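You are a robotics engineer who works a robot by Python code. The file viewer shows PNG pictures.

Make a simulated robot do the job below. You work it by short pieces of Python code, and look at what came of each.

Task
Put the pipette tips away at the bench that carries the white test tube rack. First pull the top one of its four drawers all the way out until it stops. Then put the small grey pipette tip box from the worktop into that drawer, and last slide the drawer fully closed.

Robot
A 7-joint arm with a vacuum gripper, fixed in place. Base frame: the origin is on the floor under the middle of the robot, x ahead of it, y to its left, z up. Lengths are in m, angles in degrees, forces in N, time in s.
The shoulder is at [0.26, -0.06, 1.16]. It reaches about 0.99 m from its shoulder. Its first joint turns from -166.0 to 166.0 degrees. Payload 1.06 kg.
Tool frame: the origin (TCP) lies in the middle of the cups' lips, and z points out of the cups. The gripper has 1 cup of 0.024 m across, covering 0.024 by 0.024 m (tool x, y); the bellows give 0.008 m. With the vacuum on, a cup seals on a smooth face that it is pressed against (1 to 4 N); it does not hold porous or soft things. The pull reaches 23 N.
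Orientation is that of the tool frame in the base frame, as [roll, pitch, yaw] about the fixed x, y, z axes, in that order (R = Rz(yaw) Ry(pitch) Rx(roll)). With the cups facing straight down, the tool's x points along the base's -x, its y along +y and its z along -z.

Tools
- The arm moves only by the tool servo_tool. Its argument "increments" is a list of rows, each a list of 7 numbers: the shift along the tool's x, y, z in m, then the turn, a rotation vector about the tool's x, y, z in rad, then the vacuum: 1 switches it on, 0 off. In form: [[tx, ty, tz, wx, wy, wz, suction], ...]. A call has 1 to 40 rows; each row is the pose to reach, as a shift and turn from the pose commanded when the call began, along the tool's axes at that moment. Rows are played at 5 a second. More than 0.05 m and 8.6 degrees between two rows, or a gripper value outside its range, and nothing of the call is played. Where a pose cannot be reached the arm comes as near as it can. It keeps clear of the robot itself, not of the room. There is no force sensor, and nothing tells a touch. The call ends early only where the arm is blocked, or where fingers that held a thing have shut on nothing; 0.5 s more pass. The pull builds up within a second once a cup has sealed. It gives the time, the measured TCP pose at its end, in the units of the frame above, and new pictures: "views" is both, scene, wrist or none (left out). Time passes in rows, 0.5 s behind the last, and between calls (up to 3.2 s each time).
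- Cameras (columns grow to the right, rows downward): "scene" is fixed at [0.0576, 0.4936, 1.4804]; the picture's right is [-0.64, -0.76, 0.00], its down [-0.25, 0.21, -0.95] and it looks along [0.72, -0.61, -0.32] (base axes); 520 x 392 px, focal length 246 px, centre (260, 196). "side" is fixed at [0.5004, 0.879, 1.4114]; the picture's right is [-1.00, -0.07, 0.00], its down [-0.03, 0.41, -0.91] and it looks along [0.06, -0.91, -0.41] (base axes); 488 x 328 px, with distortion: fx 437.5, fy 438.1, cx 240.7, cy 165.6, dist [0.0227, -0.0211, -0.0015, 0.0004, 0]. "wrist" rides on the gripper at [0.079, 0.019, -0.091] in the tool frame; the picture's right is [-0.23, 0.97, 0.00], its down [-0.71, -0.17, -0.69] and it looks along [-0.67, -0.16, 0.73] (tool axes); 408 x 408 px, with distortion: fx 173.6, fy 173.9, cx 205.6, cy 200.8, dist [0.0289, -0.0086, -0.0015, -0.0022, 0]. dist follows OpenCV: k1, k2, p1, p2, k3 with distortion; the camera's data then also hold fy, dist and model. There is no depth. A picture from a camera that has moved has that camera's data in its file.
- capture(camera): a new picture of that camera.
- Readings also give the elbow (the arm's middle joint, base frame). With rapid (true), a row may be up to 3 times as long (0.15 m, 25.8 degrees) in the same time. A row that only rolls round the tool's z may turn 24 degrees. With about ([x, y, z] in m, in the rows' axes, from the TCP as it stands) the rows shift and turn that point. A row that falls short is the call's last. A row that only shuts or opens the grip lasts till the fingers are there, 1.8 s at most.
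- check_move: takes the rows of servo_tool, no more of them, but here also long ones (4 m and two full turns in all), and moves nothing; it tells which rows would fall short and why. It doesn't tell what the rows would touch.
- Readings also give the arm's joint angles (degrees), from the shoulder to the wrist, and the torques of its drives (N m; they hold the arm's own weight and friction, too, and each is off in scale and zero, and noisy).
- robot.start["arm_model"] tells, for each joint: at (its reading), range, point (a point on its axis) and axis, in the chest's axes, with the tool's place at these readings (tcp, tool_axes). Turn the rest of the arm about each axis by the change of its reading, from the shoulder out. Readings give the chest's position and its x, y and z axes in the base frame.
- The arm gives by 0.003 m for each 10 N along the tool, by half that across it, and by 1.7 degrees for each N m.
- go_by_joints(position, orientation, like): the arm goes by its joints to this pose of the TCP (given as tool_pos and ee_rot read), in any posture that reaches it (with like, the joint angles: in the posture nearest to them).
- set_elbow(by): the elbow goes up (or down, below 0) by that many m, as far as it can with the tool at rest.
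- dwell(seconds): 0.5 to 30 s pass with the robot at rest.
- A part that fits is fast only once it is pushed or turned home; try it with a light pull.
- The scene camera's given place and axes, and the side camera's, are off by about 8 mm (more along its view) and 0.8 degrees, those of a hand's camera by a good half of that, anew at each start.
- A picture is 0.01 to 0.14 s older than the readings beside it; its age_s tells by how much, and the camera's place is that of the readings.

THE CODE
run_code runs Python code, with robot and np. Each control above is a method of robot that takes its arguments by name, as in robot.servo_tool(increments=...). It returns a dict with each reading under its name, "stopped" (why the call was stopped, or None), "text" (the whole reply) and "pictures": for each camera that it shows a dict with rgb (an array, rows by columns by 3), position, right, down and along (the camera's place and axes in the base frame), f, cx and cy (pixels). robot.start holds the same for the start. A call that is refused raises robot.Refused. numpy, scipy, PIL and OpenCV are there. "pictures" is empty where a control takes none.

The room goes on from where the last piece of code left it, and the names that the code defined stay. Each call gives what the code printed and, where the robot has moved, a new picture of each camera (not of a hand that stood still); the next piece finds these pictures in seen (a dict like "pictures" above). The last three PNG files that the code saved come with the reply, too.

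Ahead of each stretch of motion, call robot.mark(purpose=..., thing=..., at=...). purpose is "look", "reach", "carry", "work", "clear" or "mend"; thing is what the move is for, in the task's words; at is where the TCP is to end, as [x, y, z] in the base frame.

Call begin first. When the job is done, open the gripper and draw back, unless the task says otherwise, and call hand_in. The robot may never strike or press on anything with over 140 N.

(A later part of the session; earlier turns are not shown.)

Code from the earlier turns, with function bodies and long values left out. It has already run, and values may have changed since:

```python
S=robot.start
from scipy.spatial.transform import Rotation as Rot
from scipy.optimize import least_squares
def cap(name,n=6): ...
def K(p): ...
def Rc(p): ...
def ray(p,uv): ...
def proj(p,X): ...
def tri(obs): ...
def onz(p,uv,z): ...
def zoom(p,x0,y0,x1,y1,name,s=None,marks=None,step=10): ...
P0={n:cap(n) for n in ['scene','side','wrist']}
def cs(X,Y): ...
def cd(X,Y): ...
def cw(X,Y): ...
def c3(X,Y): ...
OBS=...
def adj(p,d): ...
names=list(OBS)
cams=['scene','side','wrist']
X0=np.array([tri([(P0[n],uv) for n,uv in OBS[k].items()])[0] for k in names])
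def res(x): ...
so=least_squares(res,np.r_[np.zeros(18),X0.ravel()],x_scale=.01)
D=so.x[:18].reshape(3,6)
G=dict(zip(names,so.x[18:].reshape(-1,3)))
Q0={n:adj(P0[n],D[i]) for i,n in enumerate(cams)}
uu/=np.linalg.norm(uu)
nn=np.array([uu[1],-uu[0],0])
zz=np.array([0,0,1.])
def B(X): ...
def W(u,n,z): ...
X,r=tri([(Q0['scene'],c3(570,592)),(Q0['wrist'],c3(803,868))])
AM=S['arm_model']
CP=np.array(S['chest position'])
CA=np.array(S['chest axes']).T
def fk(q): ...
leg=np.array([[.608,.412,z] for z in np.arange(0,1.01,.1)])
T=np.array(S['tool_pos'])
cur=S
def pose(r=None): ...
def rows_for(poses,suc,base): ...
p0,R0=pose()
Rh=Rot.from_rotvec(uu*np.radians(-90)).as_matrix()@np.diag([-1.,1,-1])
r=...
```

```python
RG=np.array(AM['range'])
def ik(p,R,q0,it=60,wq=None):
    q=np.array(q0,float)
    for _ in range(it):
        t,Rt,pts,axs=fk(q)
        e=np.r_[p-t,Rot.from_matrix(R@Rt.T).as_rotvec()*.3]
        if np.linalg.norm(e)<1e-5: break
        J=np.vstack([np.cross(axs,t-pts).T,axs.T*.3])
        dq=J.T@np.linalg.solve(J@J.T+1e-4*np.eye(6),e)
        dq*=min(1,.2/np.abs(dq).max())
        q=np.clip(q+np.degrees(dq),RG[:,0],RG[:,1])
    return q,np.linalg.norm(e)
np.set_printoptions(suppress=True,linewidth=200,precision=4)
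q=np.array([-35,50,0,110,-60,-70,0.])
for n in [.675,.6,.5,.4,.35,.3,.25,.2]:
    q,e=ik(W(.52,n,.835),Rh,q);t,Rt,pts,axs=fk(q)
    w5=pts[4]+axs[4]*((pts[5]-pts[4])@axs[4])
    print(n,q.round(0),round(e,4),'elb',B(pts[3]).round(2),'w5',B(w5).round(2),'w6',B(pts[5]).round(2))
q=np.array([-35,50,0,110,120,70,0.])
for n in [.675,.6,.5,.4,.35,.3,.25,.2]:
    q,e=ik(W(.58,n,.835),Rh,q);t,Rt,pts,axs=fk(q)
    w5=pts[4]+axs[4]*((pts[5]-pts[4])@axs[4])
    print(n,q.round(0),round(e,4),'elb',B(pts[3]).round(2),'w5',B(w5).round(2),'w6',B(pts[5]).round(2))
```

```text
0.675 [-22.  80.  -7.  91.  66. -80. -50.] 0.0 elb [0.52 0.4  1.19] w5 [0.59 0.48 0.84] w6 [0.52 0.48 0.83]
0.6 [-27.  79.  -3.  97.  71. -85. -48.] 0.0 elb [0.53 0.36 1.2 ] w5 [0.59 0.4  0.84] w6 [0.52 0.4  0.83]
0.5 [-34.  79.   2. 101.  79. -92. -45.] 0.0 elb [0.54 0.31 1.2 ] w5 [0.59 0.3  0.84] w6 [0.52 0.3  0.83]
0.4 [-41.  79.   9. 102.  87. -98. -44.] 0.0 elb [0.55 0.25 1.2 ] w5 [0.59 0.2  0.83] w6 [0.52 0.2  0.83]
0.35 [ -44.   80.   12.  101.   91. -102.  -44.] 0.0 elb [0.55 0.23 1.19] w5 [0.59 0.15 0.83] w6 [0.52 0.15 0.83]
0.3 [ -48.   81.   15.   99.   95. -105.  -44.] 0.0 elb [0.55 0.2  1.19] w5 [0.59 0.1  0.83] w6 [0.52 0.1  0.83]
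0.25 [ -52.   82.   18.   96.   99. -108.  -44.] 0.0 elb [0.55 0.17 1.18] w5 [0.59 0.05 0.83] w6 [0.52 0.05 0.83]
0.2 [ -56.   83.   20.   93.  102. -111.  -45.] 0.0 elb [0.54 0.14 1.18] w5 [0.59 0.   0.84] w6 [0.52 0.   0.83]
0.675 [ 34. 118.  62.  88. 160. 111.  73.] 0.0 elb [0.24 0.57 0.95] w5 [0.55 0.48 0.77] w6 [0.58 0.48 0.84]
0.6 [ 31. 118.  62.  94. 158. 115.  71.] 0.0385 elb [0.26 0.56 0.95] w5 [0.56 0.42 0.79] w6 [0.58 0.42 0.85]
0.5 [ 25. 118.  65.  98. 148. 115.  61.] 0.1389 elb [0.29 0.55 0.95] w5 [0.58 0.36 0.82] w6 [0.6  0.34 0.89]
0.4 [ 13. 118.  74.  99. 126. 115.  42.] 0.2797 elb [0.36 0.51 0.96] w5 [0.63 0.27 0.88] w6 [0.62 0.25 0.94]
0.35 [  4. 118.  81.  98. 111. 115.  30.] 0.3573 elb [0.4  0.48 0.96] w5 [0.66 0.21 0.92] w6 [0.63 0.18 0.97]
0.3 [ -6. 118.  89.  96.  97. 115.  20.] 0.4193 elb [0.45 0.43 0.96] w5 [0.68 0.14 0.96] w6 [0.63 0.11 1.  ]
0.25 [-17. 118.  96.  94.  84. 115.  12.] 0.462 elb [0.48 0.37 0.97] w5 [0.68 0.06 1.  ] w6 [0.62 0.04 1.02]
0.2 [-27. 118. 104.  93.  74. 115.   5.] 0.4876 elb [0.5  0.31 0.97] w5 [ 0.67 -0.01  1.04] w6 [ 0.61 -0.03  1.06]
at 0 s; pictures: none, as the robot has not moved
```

```python
def onn(p,uv,n):
    o,v=ray(p,uv);return o+v*(n-o@nn)/(v@nn)
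print('underside',B(onn(Q0['scene'],cs(55,413),.631)),B(onn(Q0['scene'],cs(600,437),.631)),B(onn(Q0['side'],cd(600,611),.631)))
def Rfront(a):
    x=-uu*np.cos(np.radians(a))-zz*np.sin(np.radians(a)); return np.column_stack([x,np.cross(nn,x),nn])
Rh=Rfront(20)
qs=np.array(S['joint angles'])
pre=W(.515,.595,.837)
qe,e=ik(pre,Rh,[-28,79,0,97,71,-85,-30]);print(qe,e)
from scipy.spatial.transform import Slerp
def retime(dense,vmax=.04,wmax=7.,ramp=3):
    P=np.array([d[0] for d in dense]);Rs=Rot.from_matrix([d[1] for d in dense])
    c=np.maximum(np.linalg.norm(np.diff(P,axis=0),axis=1)/vmax,np.degrees((Rs[:-1].inv()*Rs[1:]).magnitude())/wmax)+1e-9
    s=np.r_[0,np.cumsum(c)]
    N=1
    while True:
        v=np.array([min(1,(i+1)/(ramp+1),(N-i)/(ramp+1)) for i in range(N)])
        if v.sum()>=s[-1]-1e-6: break
        N+=1
    t=np.minimum(np.cumsum(v)/v.sum()*s[-1],s[-1]);sl=Slerp(s,Rs)
    return [(np.array([np.interp(a,s,P[:,k]) for k in range(3)]),sl(a).as_matrix()) for a in t]
def jpath(qa,qb,pa,pb,N=100):
    out=[];ta,Ra=fk(qa)[:2];tb,Rb=fk(qb)[:2]
    ra=Rot.from_matrix(pa[1]@Ra.T).as_rotvec();rb=Rot.from_matrix(pb[1]@Rb.T).as_rotvec()
    for s in np.linspace(0,1,N):
        t,R=fk(qa+(qb-qa)*s)[:2]
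        out.append((t+(pa[0]-ta)*(1-s)+(pb[0]-tb)*s,(Rot.from_rotvec(ra*(1-s)+rb*s)*Rot.from_matrix(R)).as_matrix()))
    return out
def show(path,q):
    for p,R in path:
        q,e=ik(p,R,q);t,Rt,pts,axs=fk(q);w5=pts[4]+axs[4]*((pts[5]-pts[4])@axs[4])
        print(B(p).round(3),'z',B(R[:,2]).round(2),'cam',B(p+R@[.09,.02,-.1]).round(2),'w5',B(w5).round(2),q.round(0),round(e,3))
    return q
path=retime(jpath(qs,qe,pose(),(pre,Rh)))
show(path,qs)
print(len(path),robot.check_move(increments=rows_for(path,0,pose()))['text'])
print(robot.check_move(increments=rows_for(path+[(W(.515,n,.837),Rh) for n in(.68,.5,.4,.3,.25,.2)],0,pose()))['text'])
```

```text
underside [0.8354 0.631  0.8741] [0.4212 0.631  0.8712] [0.5673 0.631  0.8718]
[-30.0539  78.9235  -6.5299  97.7958  73.6233 -82.902  -71.3913] 5.030926262943311e-07
[0.186 0.568 1.194] z [ 0.01  0.01 -1.  ] cam [0.14 0.49 1.29] w5 [0.25 0.54 1.39] [ 25.  -3.  -1. 129.   1.  54. -26.] 0.0
[0.201 0.579 1.187] z [ 0.04  0.03 -1.  ] cam [0.15 0.5  1.28] w5 [0.26 0.55 1.39] [ 24.  -2.  -1. 128.   2.  51. -27.] 0.0
[0.223 0.595 1.175] z [ 0.09  0.07 -0.99] cam [0.16 0.51 1.26] w5 [0.27 0.56 1.38] [ 23.   1.   0. 127.   4.  46. -29.] 0.0
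[0.254 0.615 1.159] z [ 0.14  0.11 -0.98] cam [0.19 0.53 1.24] w5 [0.29 0.57 1.36] [ 22.   4.   1. 126.   7.  41. -30.] 0.0
[0.285 0.633 1.143] z [ 0.19  0.16 -0.97] cam [0.21 0.55 1.22] w5 [0.31 0.58 1.34] [ 21.   8.   3. 125.  10.  34. -31.] 0.0
[0.316 0.65  1.125] z [ 0.23  0.21 -0.95] cam [0.24 0.56 1.19] w5 [0.33 0.58 1.32] [ 20.  12.   4. 124.  11.  28. -32.] 0.0
[0.348 0.666 1.107] z [ 0.27  0.26 -0.92] cam [0.27 0.57 1.16] w5 [0.36 0.59 1.3 ] [ 18.  15.   5. 123.  12.  21. -31.] 0.0
[0.379 0.68  1.087] z [ 0.3   0.32 -0.9 ] cam [0.3  0.58 1.14] w5 [0.38 0.59 1.27] [ 15.  19.   5. 122.  11.  13. -30.] 0.0
[0.41  0.692 1.065] z [ 0.32  0.39 -0.86] cam [0.33 0.59 1.1 ] w5 [0.41 0.58 1.24] [ 10.  24.   2. 121.  10.   5. -27.] 0.0
[0.44  0.702 1.041] z [ 0.33  0.46 -0.82] cam [0.36 0.6  1.07] w5 [0.43 0.58 1.21] [  2.  29.  -4. 120.  10.  -4. -24.] 0.0
[0.469 0.709 1.014] z [ 0.33  0.54 -0.78] cam [0.38 0.6  1.03] w5 [0.46 0.57 1.17] [ -7.  35. -11. 118.  14. -12. -23.] 0.0
[0.494 0.711 0.984] z [ 0.31  0.63 -0.72] cam [0.41 0.6  0.99] w5 [0.49 0.55 1.12] [-17.  43. -17. 116.  20. -19. -24.] 0.0
[0.513 0.708 0.955] z [ 0.27  0.71 -0.65] cam [0.43 0.6  0.95] w5 [0.52 0.54 1.07] [-25.  51. -24. 113.  28. -24. -25.] 0.0
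[0.525 0.701 0.929] z [ 0.23  0.78 -0.58] cam [0.45 0.59 0.92] w5 [0.54 0.52 1.03] [-33.  59. -29. 110.  38. -27. -27.] 0.0
[0.532 0.69  0.907] z [ 0.18  0.85 -0.5 ] cam [0.46 0.58 0.89] w5 [0.56 0.5  0.99] [-39.  67. -35. 107.  48. -29. -30.] 0.0
[0.534 0.677 0.889] z [ 0.14  0.9  -0.42] cam [0.46 0.57 0.87] w5 [0.57 0.48 0.96] [-46.  74. -40. 104.  60. -28. -35.] 0.0
[0.533 0.662 0.873] z [ 0.1   0.94 -0.33] cam [0.46 0.55 0.84] w5 [0.58 0.46 0.93] [-51.  81. -44. 102.  73. -28. -43.] 0.0
[0.53  0.644 0.86 ] z [ 0.06  0.97 -0.24] cam [0.46 0.54 0.82] w5 [0.59 0.45 0.9 ] [-54.  86. -45. 100.  85. -31. -53.] 0.0
[0.525 0.626 0.849] z [ 0.03  0.99 -0.15] cam [0.45 0.52 0.81] w5 [0.59 0.43 0.88] [-57.  89. -44.  99.  94. -37. -61.] 0.0
[0.52  0.611 0.843] z [ 0.01  1.   -0.07] cam [0.44 0.51 0.8 ] w5 [0.59 0.41 0.86] [-58.  91. -43.  98.  98. -42. -66.] 0.0
[0.517 0.6   0.839] z [ 0.    1.   -0.02] cam [0.44 0.5  0.79] w5 [0.58 0.4  0.84] [-59.  92. -42.  98. 101. -46. -69.] 0.0
[0.515 0.595 0.837] z [-0.  1.  0.] cam [0.44 0.49 0.79] w5 [0.58 0.4  0.84] [-59.  92. -42.  98. 102. -47. -70.] 0.0
22 every row is in reach
every row is in reach
at 0 s; pictures: scene, wrist, side
```

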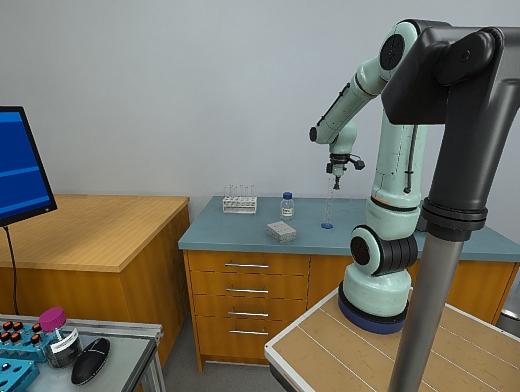

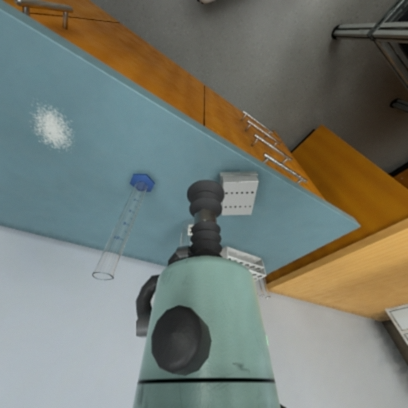

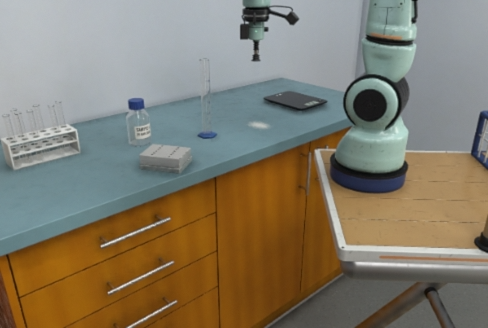

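```python
from math import comb
def bez(C,s):
    n=len(C)-1;return sum(comb(n,i)*s**i*(1-s)**(n-i)*np.array(C[i]) for i in range(n+1))
def curve(C,Ra,Rb,f=lambda s:s,N=120):
    sl=Slerp([0,1],Rot.from_matrix([Ra,Rb]))
    return [(bez(C,s),sl(float(np.clip(f(s),0,1))).as_matrix()) for s in np.linspace(0,1,N)]
def show(path,q):
    for p,R in path:
        q,e=ik(p,R,q);t,Rt,pts,axs=fk(q);w5=pts[4]+axs[4]*((pts[5]-pts[4])@axs[4])
        print(B(p).round(3),'z',B(R[:,2]).round(2),'cam',B(p+R@[.09,.02,-.1]).round(2),'w5',B(w5).round(2),'el',B(pts[3]).round(2),q.round(0),round(e,3))
    return q
p0,R0=pose()
pre=W(.515,.60,.837)
path=retime(curve([p0,W(.42,.60,1.19),W(.53,.60,1.0),W(.515,.52,.837),pre],R0,Rh,f=lambda s:(s/.92)**1.2),vmax=.038,wmax=6)
qq=show(path,qs)
pl=[(W(.515,n,.837),Rh) for n in(.68,.6,.5,.4,.3,.25,.2)]
show(pl,qq)
print(len(path),robot.check_move(increments=rows_for(path+pl,0,pose()))['text'])
```

```text
[0.188 0.564 1.198] z [-0.    0.01 -1.  ] cam [0.14 0.49 1.3 ] w5 [0.25 0.54 1.4 ] el [0.14 0.24 1.57] [ 24.  -4.  -0. 129.  -0.  55. -24.] 0.0
[0.206 0.567 1.196] z [-0.01  0.02 -1.  ] cam [0.16 0.49 1.29] w5 [0.27 0.53 1.39] el [0.14 0.24 1.57] [ 23.  -4.   1. 129.  -1.  53. -21.] 0.0
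[0.233 0.571 1.192] z [-0.01  0.06 -1.  ] cam [0.18 0.49 1.29] w5 [0.3  0.53 1.39] el [0.15 0.24 1.57] [ 21.  -3.   4. 129.  -3.  51. -16.] 0.0
[0.269 0.575 1.184] z [-0.02  0.11 -0.99] cam [0.22 0.49 1.28] w5 [0.33 0.51 1.38] el [0.16 0.25 1.57] [ 18.  -1.   7. 130.  -6.  47.  -9.] 0.0
[0.304 0.579 1.172] z [-0.04  0.17 -0.98] cam [0.26 0.49 1.26] w5 [0.36 0.5  1.36] el [0.17 0.26 1.57] [ 16.   1.  10. 131. -12.  43.   1.] 0.0
[0.337 0.582 1.157] z [-0.05  0.24 -0.97] cam [0.29 0.48 1.24] w5 [0.38 0.48 1.33] el [0.18 0.28 1.57] [ 13.   4.  12. 132. -20.  38.  12.] 0.0
[0.368 0.584 1.137] z [-0.06  0.31 -0.95] cam [0.32 0.48 1.21] w5 [0.4  0.46 1.3 ] el [0.2  0.29 1.56] [  9.   7.  13. 135. -33.  33.  26.] 0.0
[0.397 0.585 1.114] z [-0.07  0.39 -0.92] cam [0.35 0.48 1.18] w5 [0.41 0.45 1.27] el [0.22 0.31 1.56] [  4.  11.  11. 137. -49.  30.  44.] 0.0
[0.423 0.584 1.088] z [-0.08  0.47 -0.88] cam [0.37 0.47 1.15] w5 [0.41 0.44 1.24] el [0.25 0.32 1.55] [ -2.  15.   7. 139. -68.  29.  63.] 0.0
[0.446 0.583 1.059] z [-0.09  0.55 -0.83] cam [0.39 0.47 1.11] w5 [0.41 0.43 1.2 ] el [0.28 0.34 1.53] [ -6.  21.   3. 140. -86.  31.  82.] 0.0
[0.465 0.58  1.029] z [-0.09  0.63 -0.77] cam [0.41 0.46 1.07] w5 [0.42 0.43 1.17] el [0.32 0.36 1.51] [ -9.  27.   2. 139. -99.  36.  96.] 0.0
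[0.48  0.577 1.   ] z [-0.09  0.7  -0.7 ] cam [0.42 0.46 1.03] w5 [0.43 0.42 1.13] el [0.35 0.37 1.49] [ -11.   33.    1.  139. -107.   43.  105.] 0.0
[0.492 0.573 0.972] z [-0.09  0.77 -0.63] cam [0.43 0.45 0.99] w5 [0.44 0.41 1.09] el [0.39 0.38 1.46] [ -14.   39.    1.  137. -111.   50.  112.] 0.0
[0.5   0.57  0.946] z [-0.09  0.83 -0.55] cam [0.44 0.45 0.95] w5 [0.45 0.4  1.06] el [0.42 0.38 1.42] [ -16.   45.    0.  136. -114.   57.  117.] 0.0
[0.507 0.568 0.921] z [-0.08  0.88 -0.47] cam [0.44 0.45 0.92] w5 [0.45 0.39 1.02] el [0.45 0.38 1.39] [ -19.   51.   -1.  134. -114.   63.  120.] 0.0
[0.511 0.566 0.899] z [-0.07  0.92 -0.38] cam [0.45 0.45 0.89] w5 [0.46 0.38 0.98] el [0.48 0.38 1.35] [ -22.   57.   -2.  131. -114.   69.  123.] 0.0
[0.514 0.566 0.88 ] z [-0.05  0.96 -0.28] cam [0.45 0.45 0.86] w5 [0.46 0.38 0.95] el [0.5  0.37 1.32] [ -24.   62.   -4.  129. -114.   74.  125.] 0.0
[0.515 0.569 0.864] z [-0.04  0.98 -0.19] cam [0.44 0.46 0.83] w5 [0.46 0.37 0.92] el [0.51 0.36 1.28] [ -26.   67.   -5.  126. -113.   79.  127.] 0.0
[0.515 0.573 0.851] z [-0.02  1.   -0.09] cam [0.44 0.47 0.81] w5 [0.45 0.38 0.89] el [0.52 0.36 1.25] [ -28.   72.   -7.  123. -112.   83.  128.] 0.0
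[0.515 0.578 0.845] z [-0.    1.   -0.02] cam [0.44 0.48 0.8 ] w5 [0.45 0.38 0.87] el [0.53 0.35 1.23] [ -29.   75.   -9.  121. -111.   86.  128.] 0.0
[0.515 0.591 0.838] z [0. 1. 0.] cam [0.44 0.49 0.79] w5 [0.45 0.39 0.86] el [0.53 0.36 1.22] [ -28.   77.  -10.  119. -112.   87.  128.] 0.0
[0.515 0.6   0.837] z [0. 1. 0.] cam [0.44 0.5  0.79] w5 [0.45 0.4  0.86] el [0.53 0.36 1.22] [ -27.   77.  -11.  119. -113.   86.  128.] 0.0
[0.515 0.68  0.837] z [0. 1. 0.] cam [0.44 0.58 0.79] w5 [0.45 0.48 0.86] el [0.51 0.4  1.21] [ -22.   78.  -16.  112. -120.   81.  125.] 0.0
[0.515 0.6   0.837] z [0. 1. 0.] cam [0.44 0.5  0.79] w5 [0.45 0.4  0.86] el [0.53 0.36 1.22] [ -27.   77.  -10.  119. -113.   86.  128.] 0.0
[0.515 0.5   0.837] z [0. 1. 0.] cam [0.44 0.4  0.79] w5 [0.45 0.3  0.86] el [0.54 0.31 1.22] [ -34.   76.   -2.  124. -102.   92.  130.] 0.0
[0.515 0.4   0.837] z [0. 1. 0.] cam [0.44 0.3  0.79] w5 [0.45 0.2  0.86] el [0.55 0.25 1.21] [-42.  77.   7. 125. -89.  97. 132.] 0.0
[0.515 0.3   0.837] z [0. 1. 0.] cam [0.44 0.2  0.79] w5 [0.45 0.1  0.86] el [0.55 0.19 1.21] [-50.  78.  16. 122. -77. 102. 132.] 0.0
[0.515 0.25  0.837] z [0. 1. 0.] cam [0.44 0.15 0.79] w5 [0.45 0.05 0.86] el [0.55 0.16 1.2 ] [-54.  79.  20. 119. -72. 104. 132.] 0.0
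[0.515 0.2   0.837] z [0. 1. 0.] cam [0.44 0.1  0.79] w5 [0.45 0.   0.86] el [0.54 0.12 1.2 ] [-58.  80.  23. 115. -67. 107. 131.] 0.0
22 every row is in reach
at 0 s; pictures: scene, wrist, side
```

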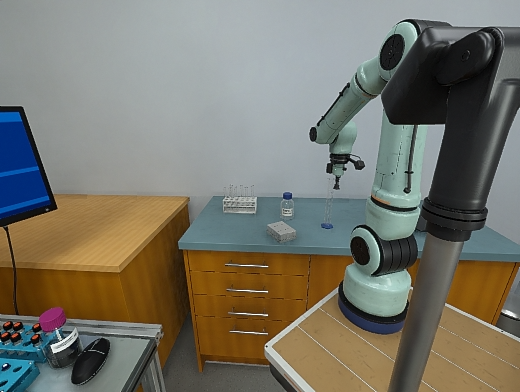

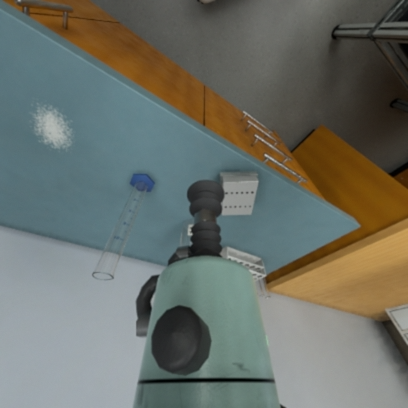

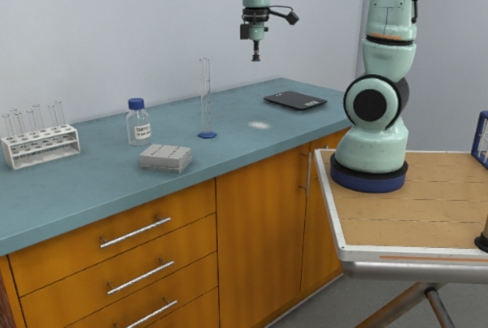

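```python
Rh=Rfront(0)
U0=.57;Z0=.837
pre=W(U0,.605,Z0)
path=retime(curve([p0,W(.44,.62,1.19),W(.58,.60,1.0),W(U0,.52,Z0),pre],R0,Rh,f=lambda s:(s/.94)**1.2),vmax=.036,wmax=6)
qq=show(path,qs)
pl=[(W(U0,n,Z0),Rh) for n in(.68,.6,.5,.4,.3,.25,.2)]
show(pl,qq)
t=robot.check_move(increments=rows_for(path+pl,0,pose()))['text'];print(len(path),t)
CMD=pose()
def play(path,suc,views=None):
    global cur,CMD
    kw={'views':views} if views else {}
    cur=robot.servo_tool(increments=rows_for(path,suc,CMD),**kw)
    if cur['stopped']: print('STOPPED',cur['text']); CMD=pose()
    else: CMD=path[-1]
    p,R=pose();print(cur['time_s'],'B',B(p).round(4),'err',(B(p)-B(path[-1][0])).round(4),np.degrees(Rot.from_matrix(path[-1][1].T@R).as_rotvec()).round(2),cur['joint angles'],cur['joint torques'])
    return cur
if t.startswith('every'):
    robot.mark(purpose='reach',thing='top drawer',at=W(U0,.675,Z0).tolist())
    play(path,0);print(cur['text'])
```

```text
[0.187 0.564 1.198] z [-0.  0. -1.] cam [0.14 0.49 1.3 ] w5 [0.25 0.54 1.4 ] el [0.14 0.24 1.57] [ 24.  -4.  -0. 129.  -0.  55. -25.] 0.0
[0.205 0.568 1.197] z [-0.01  0.02 -1.  ] cam [0.16 0.49 1.3 ] w5 [0.27 0.54 1.39] el [0.15 0.24 1.57] [ 23.  -3.   1. 129.  -1.  54. -22.] 0.0
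[0.23  0.573 1.194] z [-0.02  0.04 -1.  ] cam [0.18 0.49 1.29] w5 [0.29 0.53 1.39] el [0.15 0.25 1.57] [ 21.  -2.   3. 128.  -3.  52. -17.] 0.0
[0.265 0.579 1.187] z [-0.04  0.08 -1.  ] cam [0.22 0.49 1.28] w5 [0.33 0.52 1.38] el [0.16 0.26 1.57] [ 19.  -0.   7. 128.  -6.  49. -11.] 0.0
[0.298 0.584 1.179] z [-0.05  0.13 -0.99] cam [0.25 0.5  1.27] w5 [0.36 0.51 1.37] el [0.17 0.27 1.57] [ 16.   2.   9. 128. -10.  46.  -3.] 0.0
[0.331 0.588 1.167] z [-0.07  0.18 -0.98] cam [0.28 0.5  1.25] w5 [0.38 0.5  1.35] el [0.18 0.28 1.57] [ 13.   4.  11. 129. -16.  43.   5.] 0.0
[0.363 0.591 1.152] z [-0.09  0.24 -0.97] cam [0.31 0.5  1.24] w5 [0.41 0.48 1.33] el [0.2  0.3  1.56] [ 10.   7.  13. 129. -24.  40.  15.] 0.0
[0.393 0.593 1.135] z [-0.11  0.3  -0.95] cam [0.34 0.49 1.21] w5 [0.43 0.47 1.3 ] el [0.22 0.31 1.56] [  6.  11.  13. 130. -34.  38.  26.] 0.0
[0.422 0.593 1.114] z [-0.12  0.37 -0.92] cam [0.37 0.49 1.19] w5 [0.44 0.46 1.27] el [0.24 0.32 1.55] [  1.  15.  11. 131. -45.  36.  37.] 0.0
[0.449 0.592 1.092] z [-0.14  0.44 -0.89] cam [0.4  0.49 1.16] w5 [0.46 0.45 1.24] el [0.27 0.34 1.54] [ -4.  19.   8. 131. -56.  35.  49.] 0.0
[0.474 0.59  1.067] z [-0.15  0.51 -0.85] cam [0.42 0.48 1.13] w5 [0.47 0.44 1.21] el [0.3  0.34 1.52] [ -8.  23.   5. 132. -67.  36.  61.] 0.0
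[0.496 0.587 1.04 ] z [-0.16  0.58 -0.8 ] cam [0.44 0.47 1.09] w5 [0.48 0.43 1.17] el [0.34 0.35 1.5 ] [-13.  28.   2. 131. -78.  38.  71.] 0.0
[0.515 0.583 1.011] z [-0.17  0.66 -0.74] cam [0.46 0.47 1.06] w5 [0.49 0.42 1.14] el [0.37 0.35 1.48] [-17.  34.   0. 130. -86.  41.  80.] 0.0
[0.531 0.579 0.983] z [-0.17  0.72 -0.67] cam [0.47 0.46 1.02] w5 [0.5  0.41 1.1 ] el [0.4  0.35 1.45] [-20.  39.  -1. 129. -93.  45.  87.] 0.0
[0.543 0.575 0.957] z [-0.16  0.79 -0.6 ] cam [0.48 0.46 0.99] w5 [0.51 0.4  1.07] el [0.43 0.35 1.42] [-23.  45.  -2. 127. -97.  50.  92.] 0.0
[0.553 0.572 0.932] z [-0.15  0.84 -0.52] cam [0.49 0.45 0.95] w5 [0.52 0.39 1.03] el [0.46 0.35 1.39] [ -25.   50.   -4.  125. -100.   55.   96.] 0.0
[0.56  0.569 0.91 ] z [-0.14  0.89 -0.44] cam [0.49 0.45 0.92] w5 [0.52 0.38 1.  ] el [0.48 0.34 1.36] [ -28.   56.   -5.  123. -102.   60.   98.] 0.0
[0.564 0.569 0.89 ] z [-0.12  0.93 -0.35] cam [0.49 0.45 0.9 ] w5 [0.52 0.38 0.96] el [0.5  0.33 1.33] [ -30.   60.   -6.  121. -103.   64.  100.] 0.0
[0.567 0.57  0.872] z [-0.1   0.96 -0.27] cam [0.49 0.46 0.87] w5 [0.52 0.37 0.93] el [0.52 0.33 1.3 ] [ -32.   65.   -8.  119. -104.   68.  101.] 0.0
[0.569 0.573 0.858] z [-0.07  0.98 -0.18] cam [0.49 0.46 0.85] w5 [0.52 0.38 0.9 ] el [0.53 0.32 1.27] [ -33.   70.  -10.  117. -104.   72.  102.] 0.0
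[0.57  0.579 0.848] z [-0.04  1.   -0.09] cam [0.48 0.47 0.83] w5 [0.51 0.38 0.88] el [0.54 0.31 1.24] [ -34.   74.  -12.  114. -105.   76.  102.] 0.0
[0.57  0.585 0.842] z [-0.01  1.   -0.02] cam [0.48 0.48 0.82] w5 [0.51 0.39 0.86] el [0.54 0.31 1.22] [ -35.   76.  -14.  113. -105.   78.  102.] 0.0
[0.57  0.596 0.838] z [-0.  1.  0.] cam [0.48 0.5  0.82] w5 [0.5  0.4  0.85] el [0.54 0.31 1.21] [ -35.   78.  -15.  111. -106.   78.  102.] 0.0
[0.57  0.605 0.837] z [-0.  1.  0.] cam [0.48 0.5  0.82] w5 [0.5  0.41 0.85] el [0.54 0.32 1.21] [ -34.   78.  -15.  111. -107.   78.  102.] 0.0
[0.57  0.68  0.837] z [0. 1. 0.] cam [0.48 0.58 0.82] w5 [0.5  0.48 0.85] el [0.53 0.36 1.2 ] [ -28.   80.  -20.  104. -113.   73.  100.] 0.0
[0.57  0.6   0.837] z [0. 1. 0.] cam [0.48 0.5  0.82] w5 [0.5  0.4  0.85] el [0.54 0.32 1.21] [ -34.   78.  -15.  111. -107.   78.  102.] 0.0
[0.57  0.5   0.837] z [0. 1. 0.] cam [0.48 0.4  0.82] w5 [0.5  0.3  0.85] el [0.55 0.26 1.22] [-42.  77.  -8. 116. -97.  84. 103.] 0.0
[0.57  0.4   0.837] z [0. 1. 0.] cam [0.48 0.3  0.82] w5 [0.5  0.2  0.85] el [0.55 0.2  1.22] [-49.  76.   0. 117. -86.  89. 103.] 0.0
[0.57  0.3   0.837] z [0. 1. 0.] cam [0.48 0.2  0.82] w5 [0.5  0.1  0.85] el [0.54 0.14 1.22] [-57.  77.   8. 114. -76.  95. 102.] 0.0
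[0.57  0.25  0.837] z [0. 1. 0.] cam [0.48 0.15 0.82] w5 [0.5  0.05 0.85] el [0.54 0.11 1.21] [-60.  77.  11. 111. -71.  98. 101.] 0.0
[0.57  0.2   0.837] z [0. 1. 0.] cam [0.48 0.1  0.82] w5 [0.5  0.   0.85] el [0.53 0.09 1.21] [-64.  78.  14. 107. -67. 101. 100.] 0.0
24 every row is in reach
5.8 B [0.5705 0.6035 0.8382] err [ 0.0005 -0.0015  0.0012] [0.1  0.16 0.1 ] [-34.1, 77.8, -15.0, 111.1, -106.9, 78.3, 102.2] [-0.53, -22.95, -2.93, -0.18, 0.29, 0.62, -0.02]
time_s: 5.8
tool_pos: [0.8303, -0.0166, 0.8382]
ee_rot: [-89.9, 0.1, -134.7]
joint angles: [-34.1, 77.8, -15.0, 111.1, -106.9, 78.3, 102.2]
joint torques: [-0.53, -22.95, -2.93, -0.18, 0.29, 0.62, -0.02]
elbow: [0.6071, 0.1609, 1.2131]
joints allow a turn about the tool's z of: [90.0, -280.0]
chest position: [0.2625, 0.0007, 1.1592]
chest axes: [[1.0, 0.0, -0.0012], [0.0, 1.0, -0.0003], [0.0012, 0.0003, 1.0]]
at 6 s; pictures: scene, wrist, side
```

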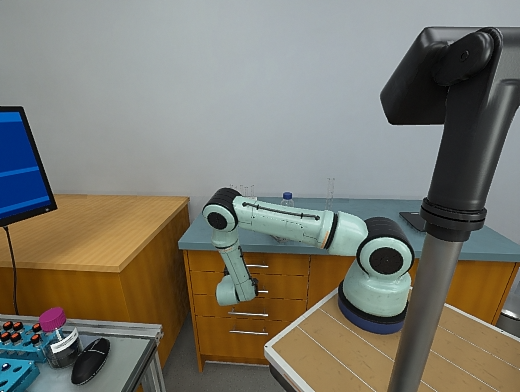

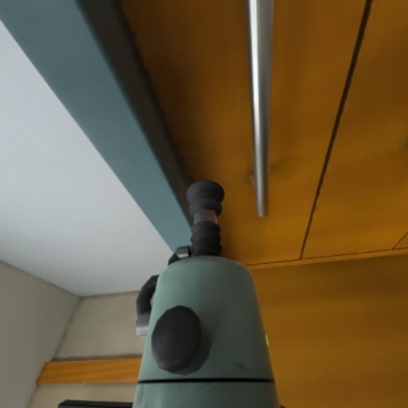

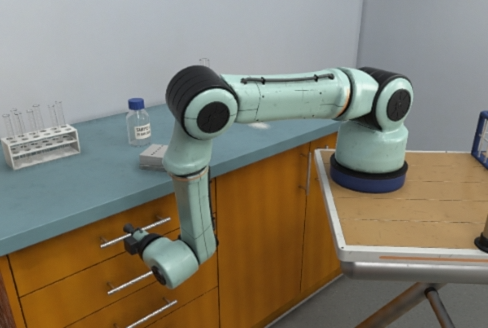

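```python
P1={n:cap(n) for n in ['scene','side','wrist']};T1=pose();T0=pose(S)
def fix(P,T):
    Rr=T[1]@T0[1].T
    return dict(scene=adj(P['scene'],D[0]),side=adj(P['side'],D[1]),wrist=adj(P['wrist'],np.r_[Rr@D[2,:3],Rr@D[2,3:]]))
Q1=fix(P1,T1)
M=[W(u,.6753,.7228) for u in np.arange(.456,.82,.04)]+[W(u,.6304,.7988) for u in np.arange(.4877,.63,.02)]+[W(u,.631,z) for u in np.arange(.476,.84,.04) for z in(.872,.910)]+[W(.8159,.6753,z) for z in (.58,.65,.8,.85)]+[T1[0],W(.6077,.6753,.7988)]
zoom(Q1['wrist'],100,0,408,300,'a.png',marks=proj(Q1['wrist'],M),s=4,step=20)
zoom(Q1['side'],80,190,200,290,'b.png',marks=proj(Q1['side'],M))
print(B(Q1['wrist']['position']))
```

```text
[0.4946 0.5152 0.821 ]
at 6 s; pictures: a.png, b.png
```

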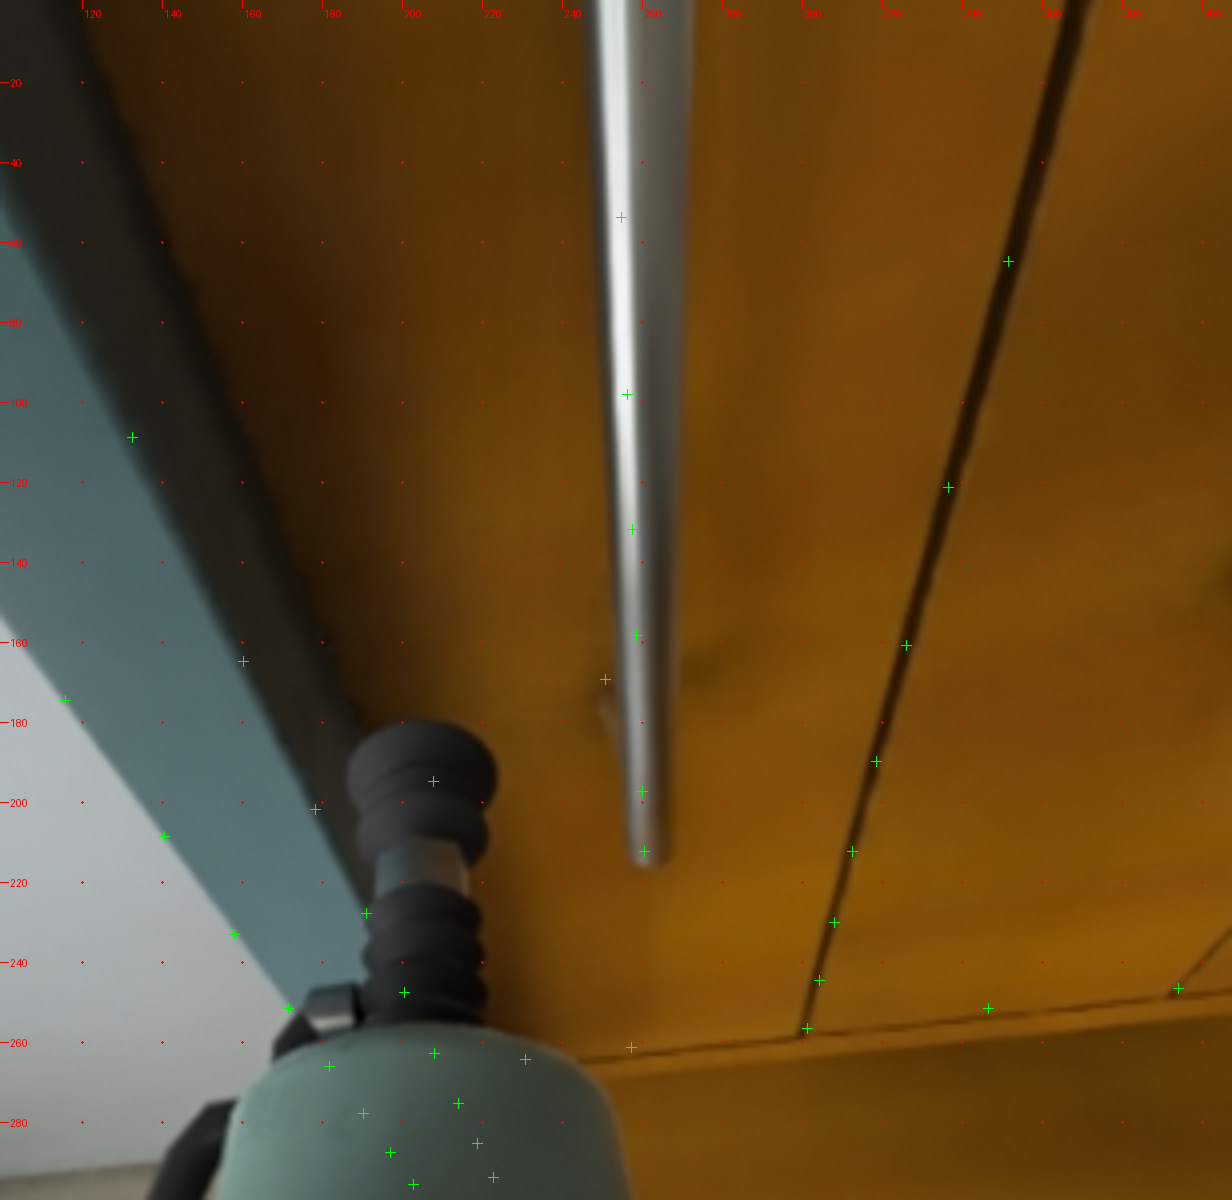

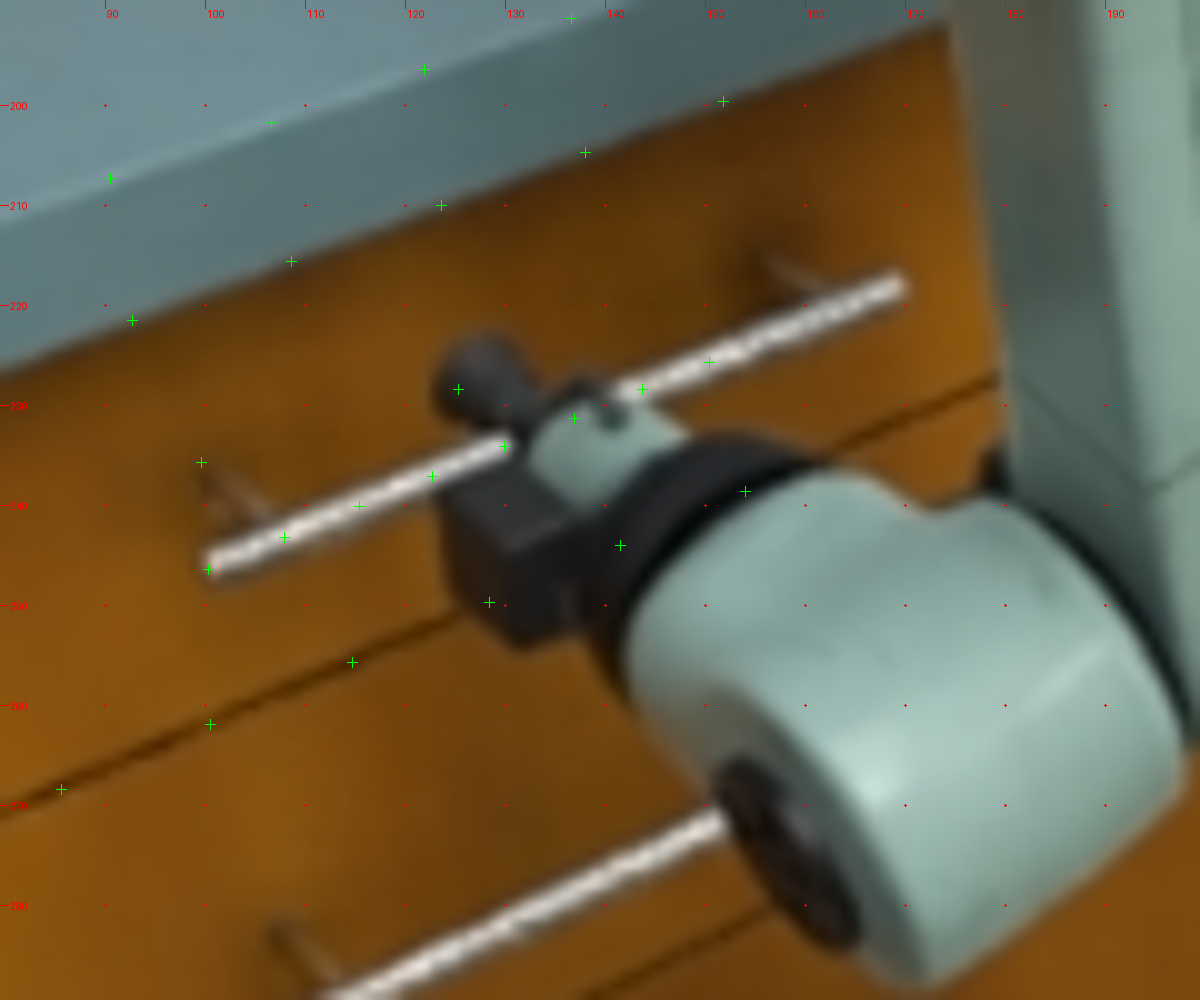

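```python
def cw1(X,Y): return np.array([100+X/4-.5,Y/4-.5])
def cd1(X,Y): return np.array([80+X/10-.5,190+Y/10-.5])
def darkline(p,a,b,n=12,w=4):
    g=p['rgb'].astype(np.float32)[...,0];a=np.array(a,float);b=np.array(b,float);t=(b-a)/np.linalg.norm(b-a);m=np.array([-t[1],t[0]]);out=[]
    from scipy.ndimage import map_coordinates as mc
    for s in np.linspace(0,1,n):
        c=a+(b-a)*s;k=np.arange(-w,w+.01,.25)
        pr=np.mean([mc(g,[c[1]+m[1]*k+t[1]*j,c[0]+m[0]*k+t[0]*j],order=1) for j in range(-3,4)],0)
        d=np.linspace(pr[0],pr[-1],len(k))-pr;d=np.clip(d-.3*d.max(),0,None);out.append(c+m*(d@k)/d.sum())
    return out
PAR=dict(yaw=np.radians(45.46),nf=.673,nh=.630,zh=.797,dz=.143,zg=.723,uL=.816,uR=.2336,hl=.2,nw=.631,zt=.910,zb=.872,uw=.836,bu=.372,bn=.718,ba=np.radians(57),bl=.118,bw=.084,bz=.953)
keys=list(PAR)
def model(m):
    c,s=np.cos(m['yaw']),np.sin(m['yaw']);O=W(.525,.675,0)
    w=lambda u,n,z:O+(u-.525)*np.array([c,s,0])+(n-.675)*np.array([s,-c,0])+z*zz
    uc=(m['uL']+m['uR'])/2;g={}
    for i in range(3):
        g['h%dL'%(i+1)]=w(uc+m['hl']/2,m['nh'],m['zh']-i*m['dz']);g['h%dR'%(i+1)]=w(uc-m['hl']/2,m['nh'],m['zh']-i*m['dz'])
    for k,z in(('g12',m['zg']),('g23',m['zg']-m['dz'])):
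        g[k+'L']=w(m['uL'],m['nf'],z);g[k+'R']=w(m['uR'],m['nf'],z)
    g['wtFL']=w(m['uw'],m['nw'],m['zt']);g['wtFR']=w(0,m['nw'],m['zt']);g['wbL']=w(m['uw'],m['nw'],m['zb']);g['wbR']=w(0,m['nw'],m['zb'])
    g['post1L']=w(uc+.08,m['nf'],m['zh']);g['post1R']=w(uc-.08,m['nf'],m['zh'])
    a=np.array([np.cos(m['ba']),np.sin(m['ba'])]);b=np.array([a[1],-a[0]])
    for k,(i,j) in dict(bA=(-1,1),bB=(1,1),bC=(1,-1),bD=(-1,-1)).items():
        v=np.array([m['bu'],m['bn']])+a*i*m['bl']/2+b*j*m['bw']/2;g[k]=W(v[0],v[1],m['bz'])
    return g
PT=[(0,n,k,uv,.8 if k[0] in 'hp' else .5) for k,o in OBS.items() for n,uv in o.items() if k not in('bA0',)]
PT+=[(1,'wrist','h1L',cw1(652,855),1),(1,'wrist','g12L',cw1(802,1036),.5),(1,'wrist','g23L',cw1(1170,996),.7),(1,'wrist','tcp',cw1(421.5,778),.5),(1,'side','tcp',cd1(483,380),.5)]
LN=[(1,'wrist',('g12L','g12R'),uv,.7) for uv in darkline(P1['wrist'],cw1(1070,35),cw1(812,1000),8,7)]
LN+=[(0,'side',('g12L','g12R'),uv,.5) for uv in darkline(P0['side'],cd(140,1022),cd(1040,629),8)]
LN+=[(0,'side',('g23L','g23R'),uv,.5) for uv in darkline(P0['side'],cd(520,1088),cd(1045,823),4)]
LN+=[(0,'wrist',('g12R','g23R'),uv,.5) for uv in darkline(P0['wrist'],c3(614,275),c3(612,355),3)]
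LN+=[(1,'wrist',('h1L','h1R'),cw1(*p),.7) for p in[(639,0),(645,400)]]
LN+=[(1,'wrist',('wbL','wbR'),cw1(*p),1) for p in[(0,180),(360,900)]]
LN+=[(1,'wrist',('wtFL','wtFR'),cw1(*p),1) for p in[(0,615),(290,1005)]]
LN+=[(0,'side',('wtFL','wtFR'),cd(*p),.7) for p in[(0,743),(600,538),(1140,352)]]
LN+=[(0,'side',('wbL','wbR'),cd(*p),.7) for p in[(0,833),(600,611),(1140,411)]]
LN+=[(0,'wrist',('wtFL','wtFR'),cw(*p),.7) for p in[(0,110),(600,462)]]
free=['cyl','cyltop','cap','tabFL']
PS=[P0,P1];TS=[T0,T1]
def unpack(x):
    D=x[:18].reshape(3,6);m=dict(zip(keys,x[18:18+len(keys)]));i=18+len(keys);F=x[i:i+3*len(free)].reshape(-1,3);E=x[i+3*len(free):].reshape(-1,6);return D,m,F,E
def res2(x,v=False):
    D,m,F,E=unpack(x);g=model(m);g.update(zip(free,F));r=[]
    for i,n in enumerate(cams):
        f=.55 if n=='wrist' else 1
        r+=list(D[i,:3]/(.006*f))+list(D[i,3:]/(np.radians(.6)*f))
    Qs=[]
    for P,T,e in zip(PS,TS,E):
        Rr=T[1]@T0[1].T;r+=list(e[:3]/.001)+list(e[3:]/np.radians(.12))
        Qs.append(dict(scene=adj(P['scene'],D[0]),side=adj(P['side'],D[1]),wrist=adj(P['wrist'],np.r_[Rr@D[2,:3],Rr@D[2,3:]]+e)))
    for i,n,k,uv,sg in PT:
        X=TS[i][0]+E[i,:3] if k=='tcp' else g[k];d=proj(Qs[i][n],X)[0]-uv;r+=list(d/sg)
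        if v and np.abs(d).max()>.8: print(i,n,k,d.round(1))
    for i,n,(a,b),uv,sg in LN:
        o,d=ray(Qs[i][n],uv);N=np.cross(g[a]-o,g[b]-o);e=d@N/np.linalg.norm(N)*Qs[i][n]['f'];r.append(e/sg)
        if v and abs(e)>.7: print(i,n,a,b,round(e,1))
    return np.array(r)
x0=np.r_[D.ravel(),[PAR[k] for k in keys],np.ravel([G[k] for k in free]),np.zeros(12)]
so=least_squares(res2,x0,x_scale=.01);res2(so.x,True)
D,m,F,E=unpack(so.x);sd=np.sqrt(np.diag(np.linalg.inv(so.jac.T@so.jac)))
print(so.cost,D[:,:3],np.degrees(D[:,3:]),E)
for k,s in zip(keys,sd[18:]): print(k,round(m[k],4),round(s,4))
print(np.degrees(m['yaw']))
```

```text
0 side post1L [ 0.3 -0.9]
0 wrist wtFL wtFR 0.9
19.41635529723686 [[-0.0061  0.0034  0.0009]
 [-0.0014  0.0044  0.0027]
 [ 0.0057  0.0009 -0.0026]] [[ 1.1289  0.6133 -0.0434]
 [-0.1119 -0.1577 -0.5722]
 [-0.0719 -0.1879 -0.1167]] [[ 0.0006  0.0001 -0.0003  0.      0.0002 -0.0007]
 [-0.0004 -0.0003  0.0002 -0.0005  0.0002  0.0007]]
yaw 0.7873 0.0031
nf 0.6731 0.0015
nh 0.6326 0.0015
zh 0.795 0.0011
dz 0.1429 0.0009
zg 0.7233 0.0014
uL 0.8227 0.0018
uR 0.2401 0.0015
hl 0.2018 0.0015
nw 0.6317 0.0014
zt 0.909 0.0011
zb 0.8709 0.0011
uw 0.8409 0.0028
bu 0.3751 0.0012
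bn 0.72 0.0014
ba 0.9944 0.0085
bl 0.1184 0.0012
bw 0.084 0.0012
bz 0.9512 0.0012
45.11020788522712
at 6 s; pictures: none, as the robot has not moved
```

```python
ya=np.radians(45.15);ud=np.array([np.cos(ya),np.sin(ya),0]);nd=np.array([np.sin(ya),-np.cos(ya),0])
def WD(u,n,z): return W(.525,.675,0)+(u-.525)*ud+(n-.675)*nd+z*zz
Rd=np.column_stack([-ud,np.cross(nd,-ud),nd])
path=[(WD(U0,n,.835),Rd) for n in(.615,.632,.649,.662,.669,.674,.677,.677,.677)]
play(path,[0,0,0,1,1,1,1,1,1]);print(cur['text'])
P2={n:cap(n) for n in ['side','wrist']}
zoom(P2['wrist'],150,140,270,270,'a.png')
zoom(P1['wrist'],150,140,270,270,'b.png')
zoom(P2['side'],80,190,200,290,'c.png')
```

```text
7.7 B [0.5702 0.6731 0.8366] err [ 0.0003 -0.0042  0.0016] [ 0.   -0.05 -0.1 ] [-28.8, 79.4, -19.1, 105.2, -112.3, 73.9, 100.6] [12.43, -26.66, -14.48, -6.95, 1.44, 0.34, -0.05]
time_s: 7.7
tool_pos: [0.8797, -0.0656, 0.8366]
ee_rot: [-90.0, -0.1, -134.8]
joint angles: [-28.8, 79.4, -19.1, 105.2, -112.3, 73.9, 100.6]
joint torques: [12.43, -26.66, -14.48, -6.95, 1.44, 0.34, -0.05]
elbow: [0.628, 0.1267, 1.1991]
joints allow a turn about the tool's z of: [110.0, -280.0]
chest position: [0.2603, 0.0004, 1.1596]
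chest axes: [[1.0, 0.0, -0.0006], [0.0, 1.0, -0.0009], [0.0006, 0.0009, 1.0]]
at 8 s; pictures: scene, wrist, side, a.png, b.png, c.png
```

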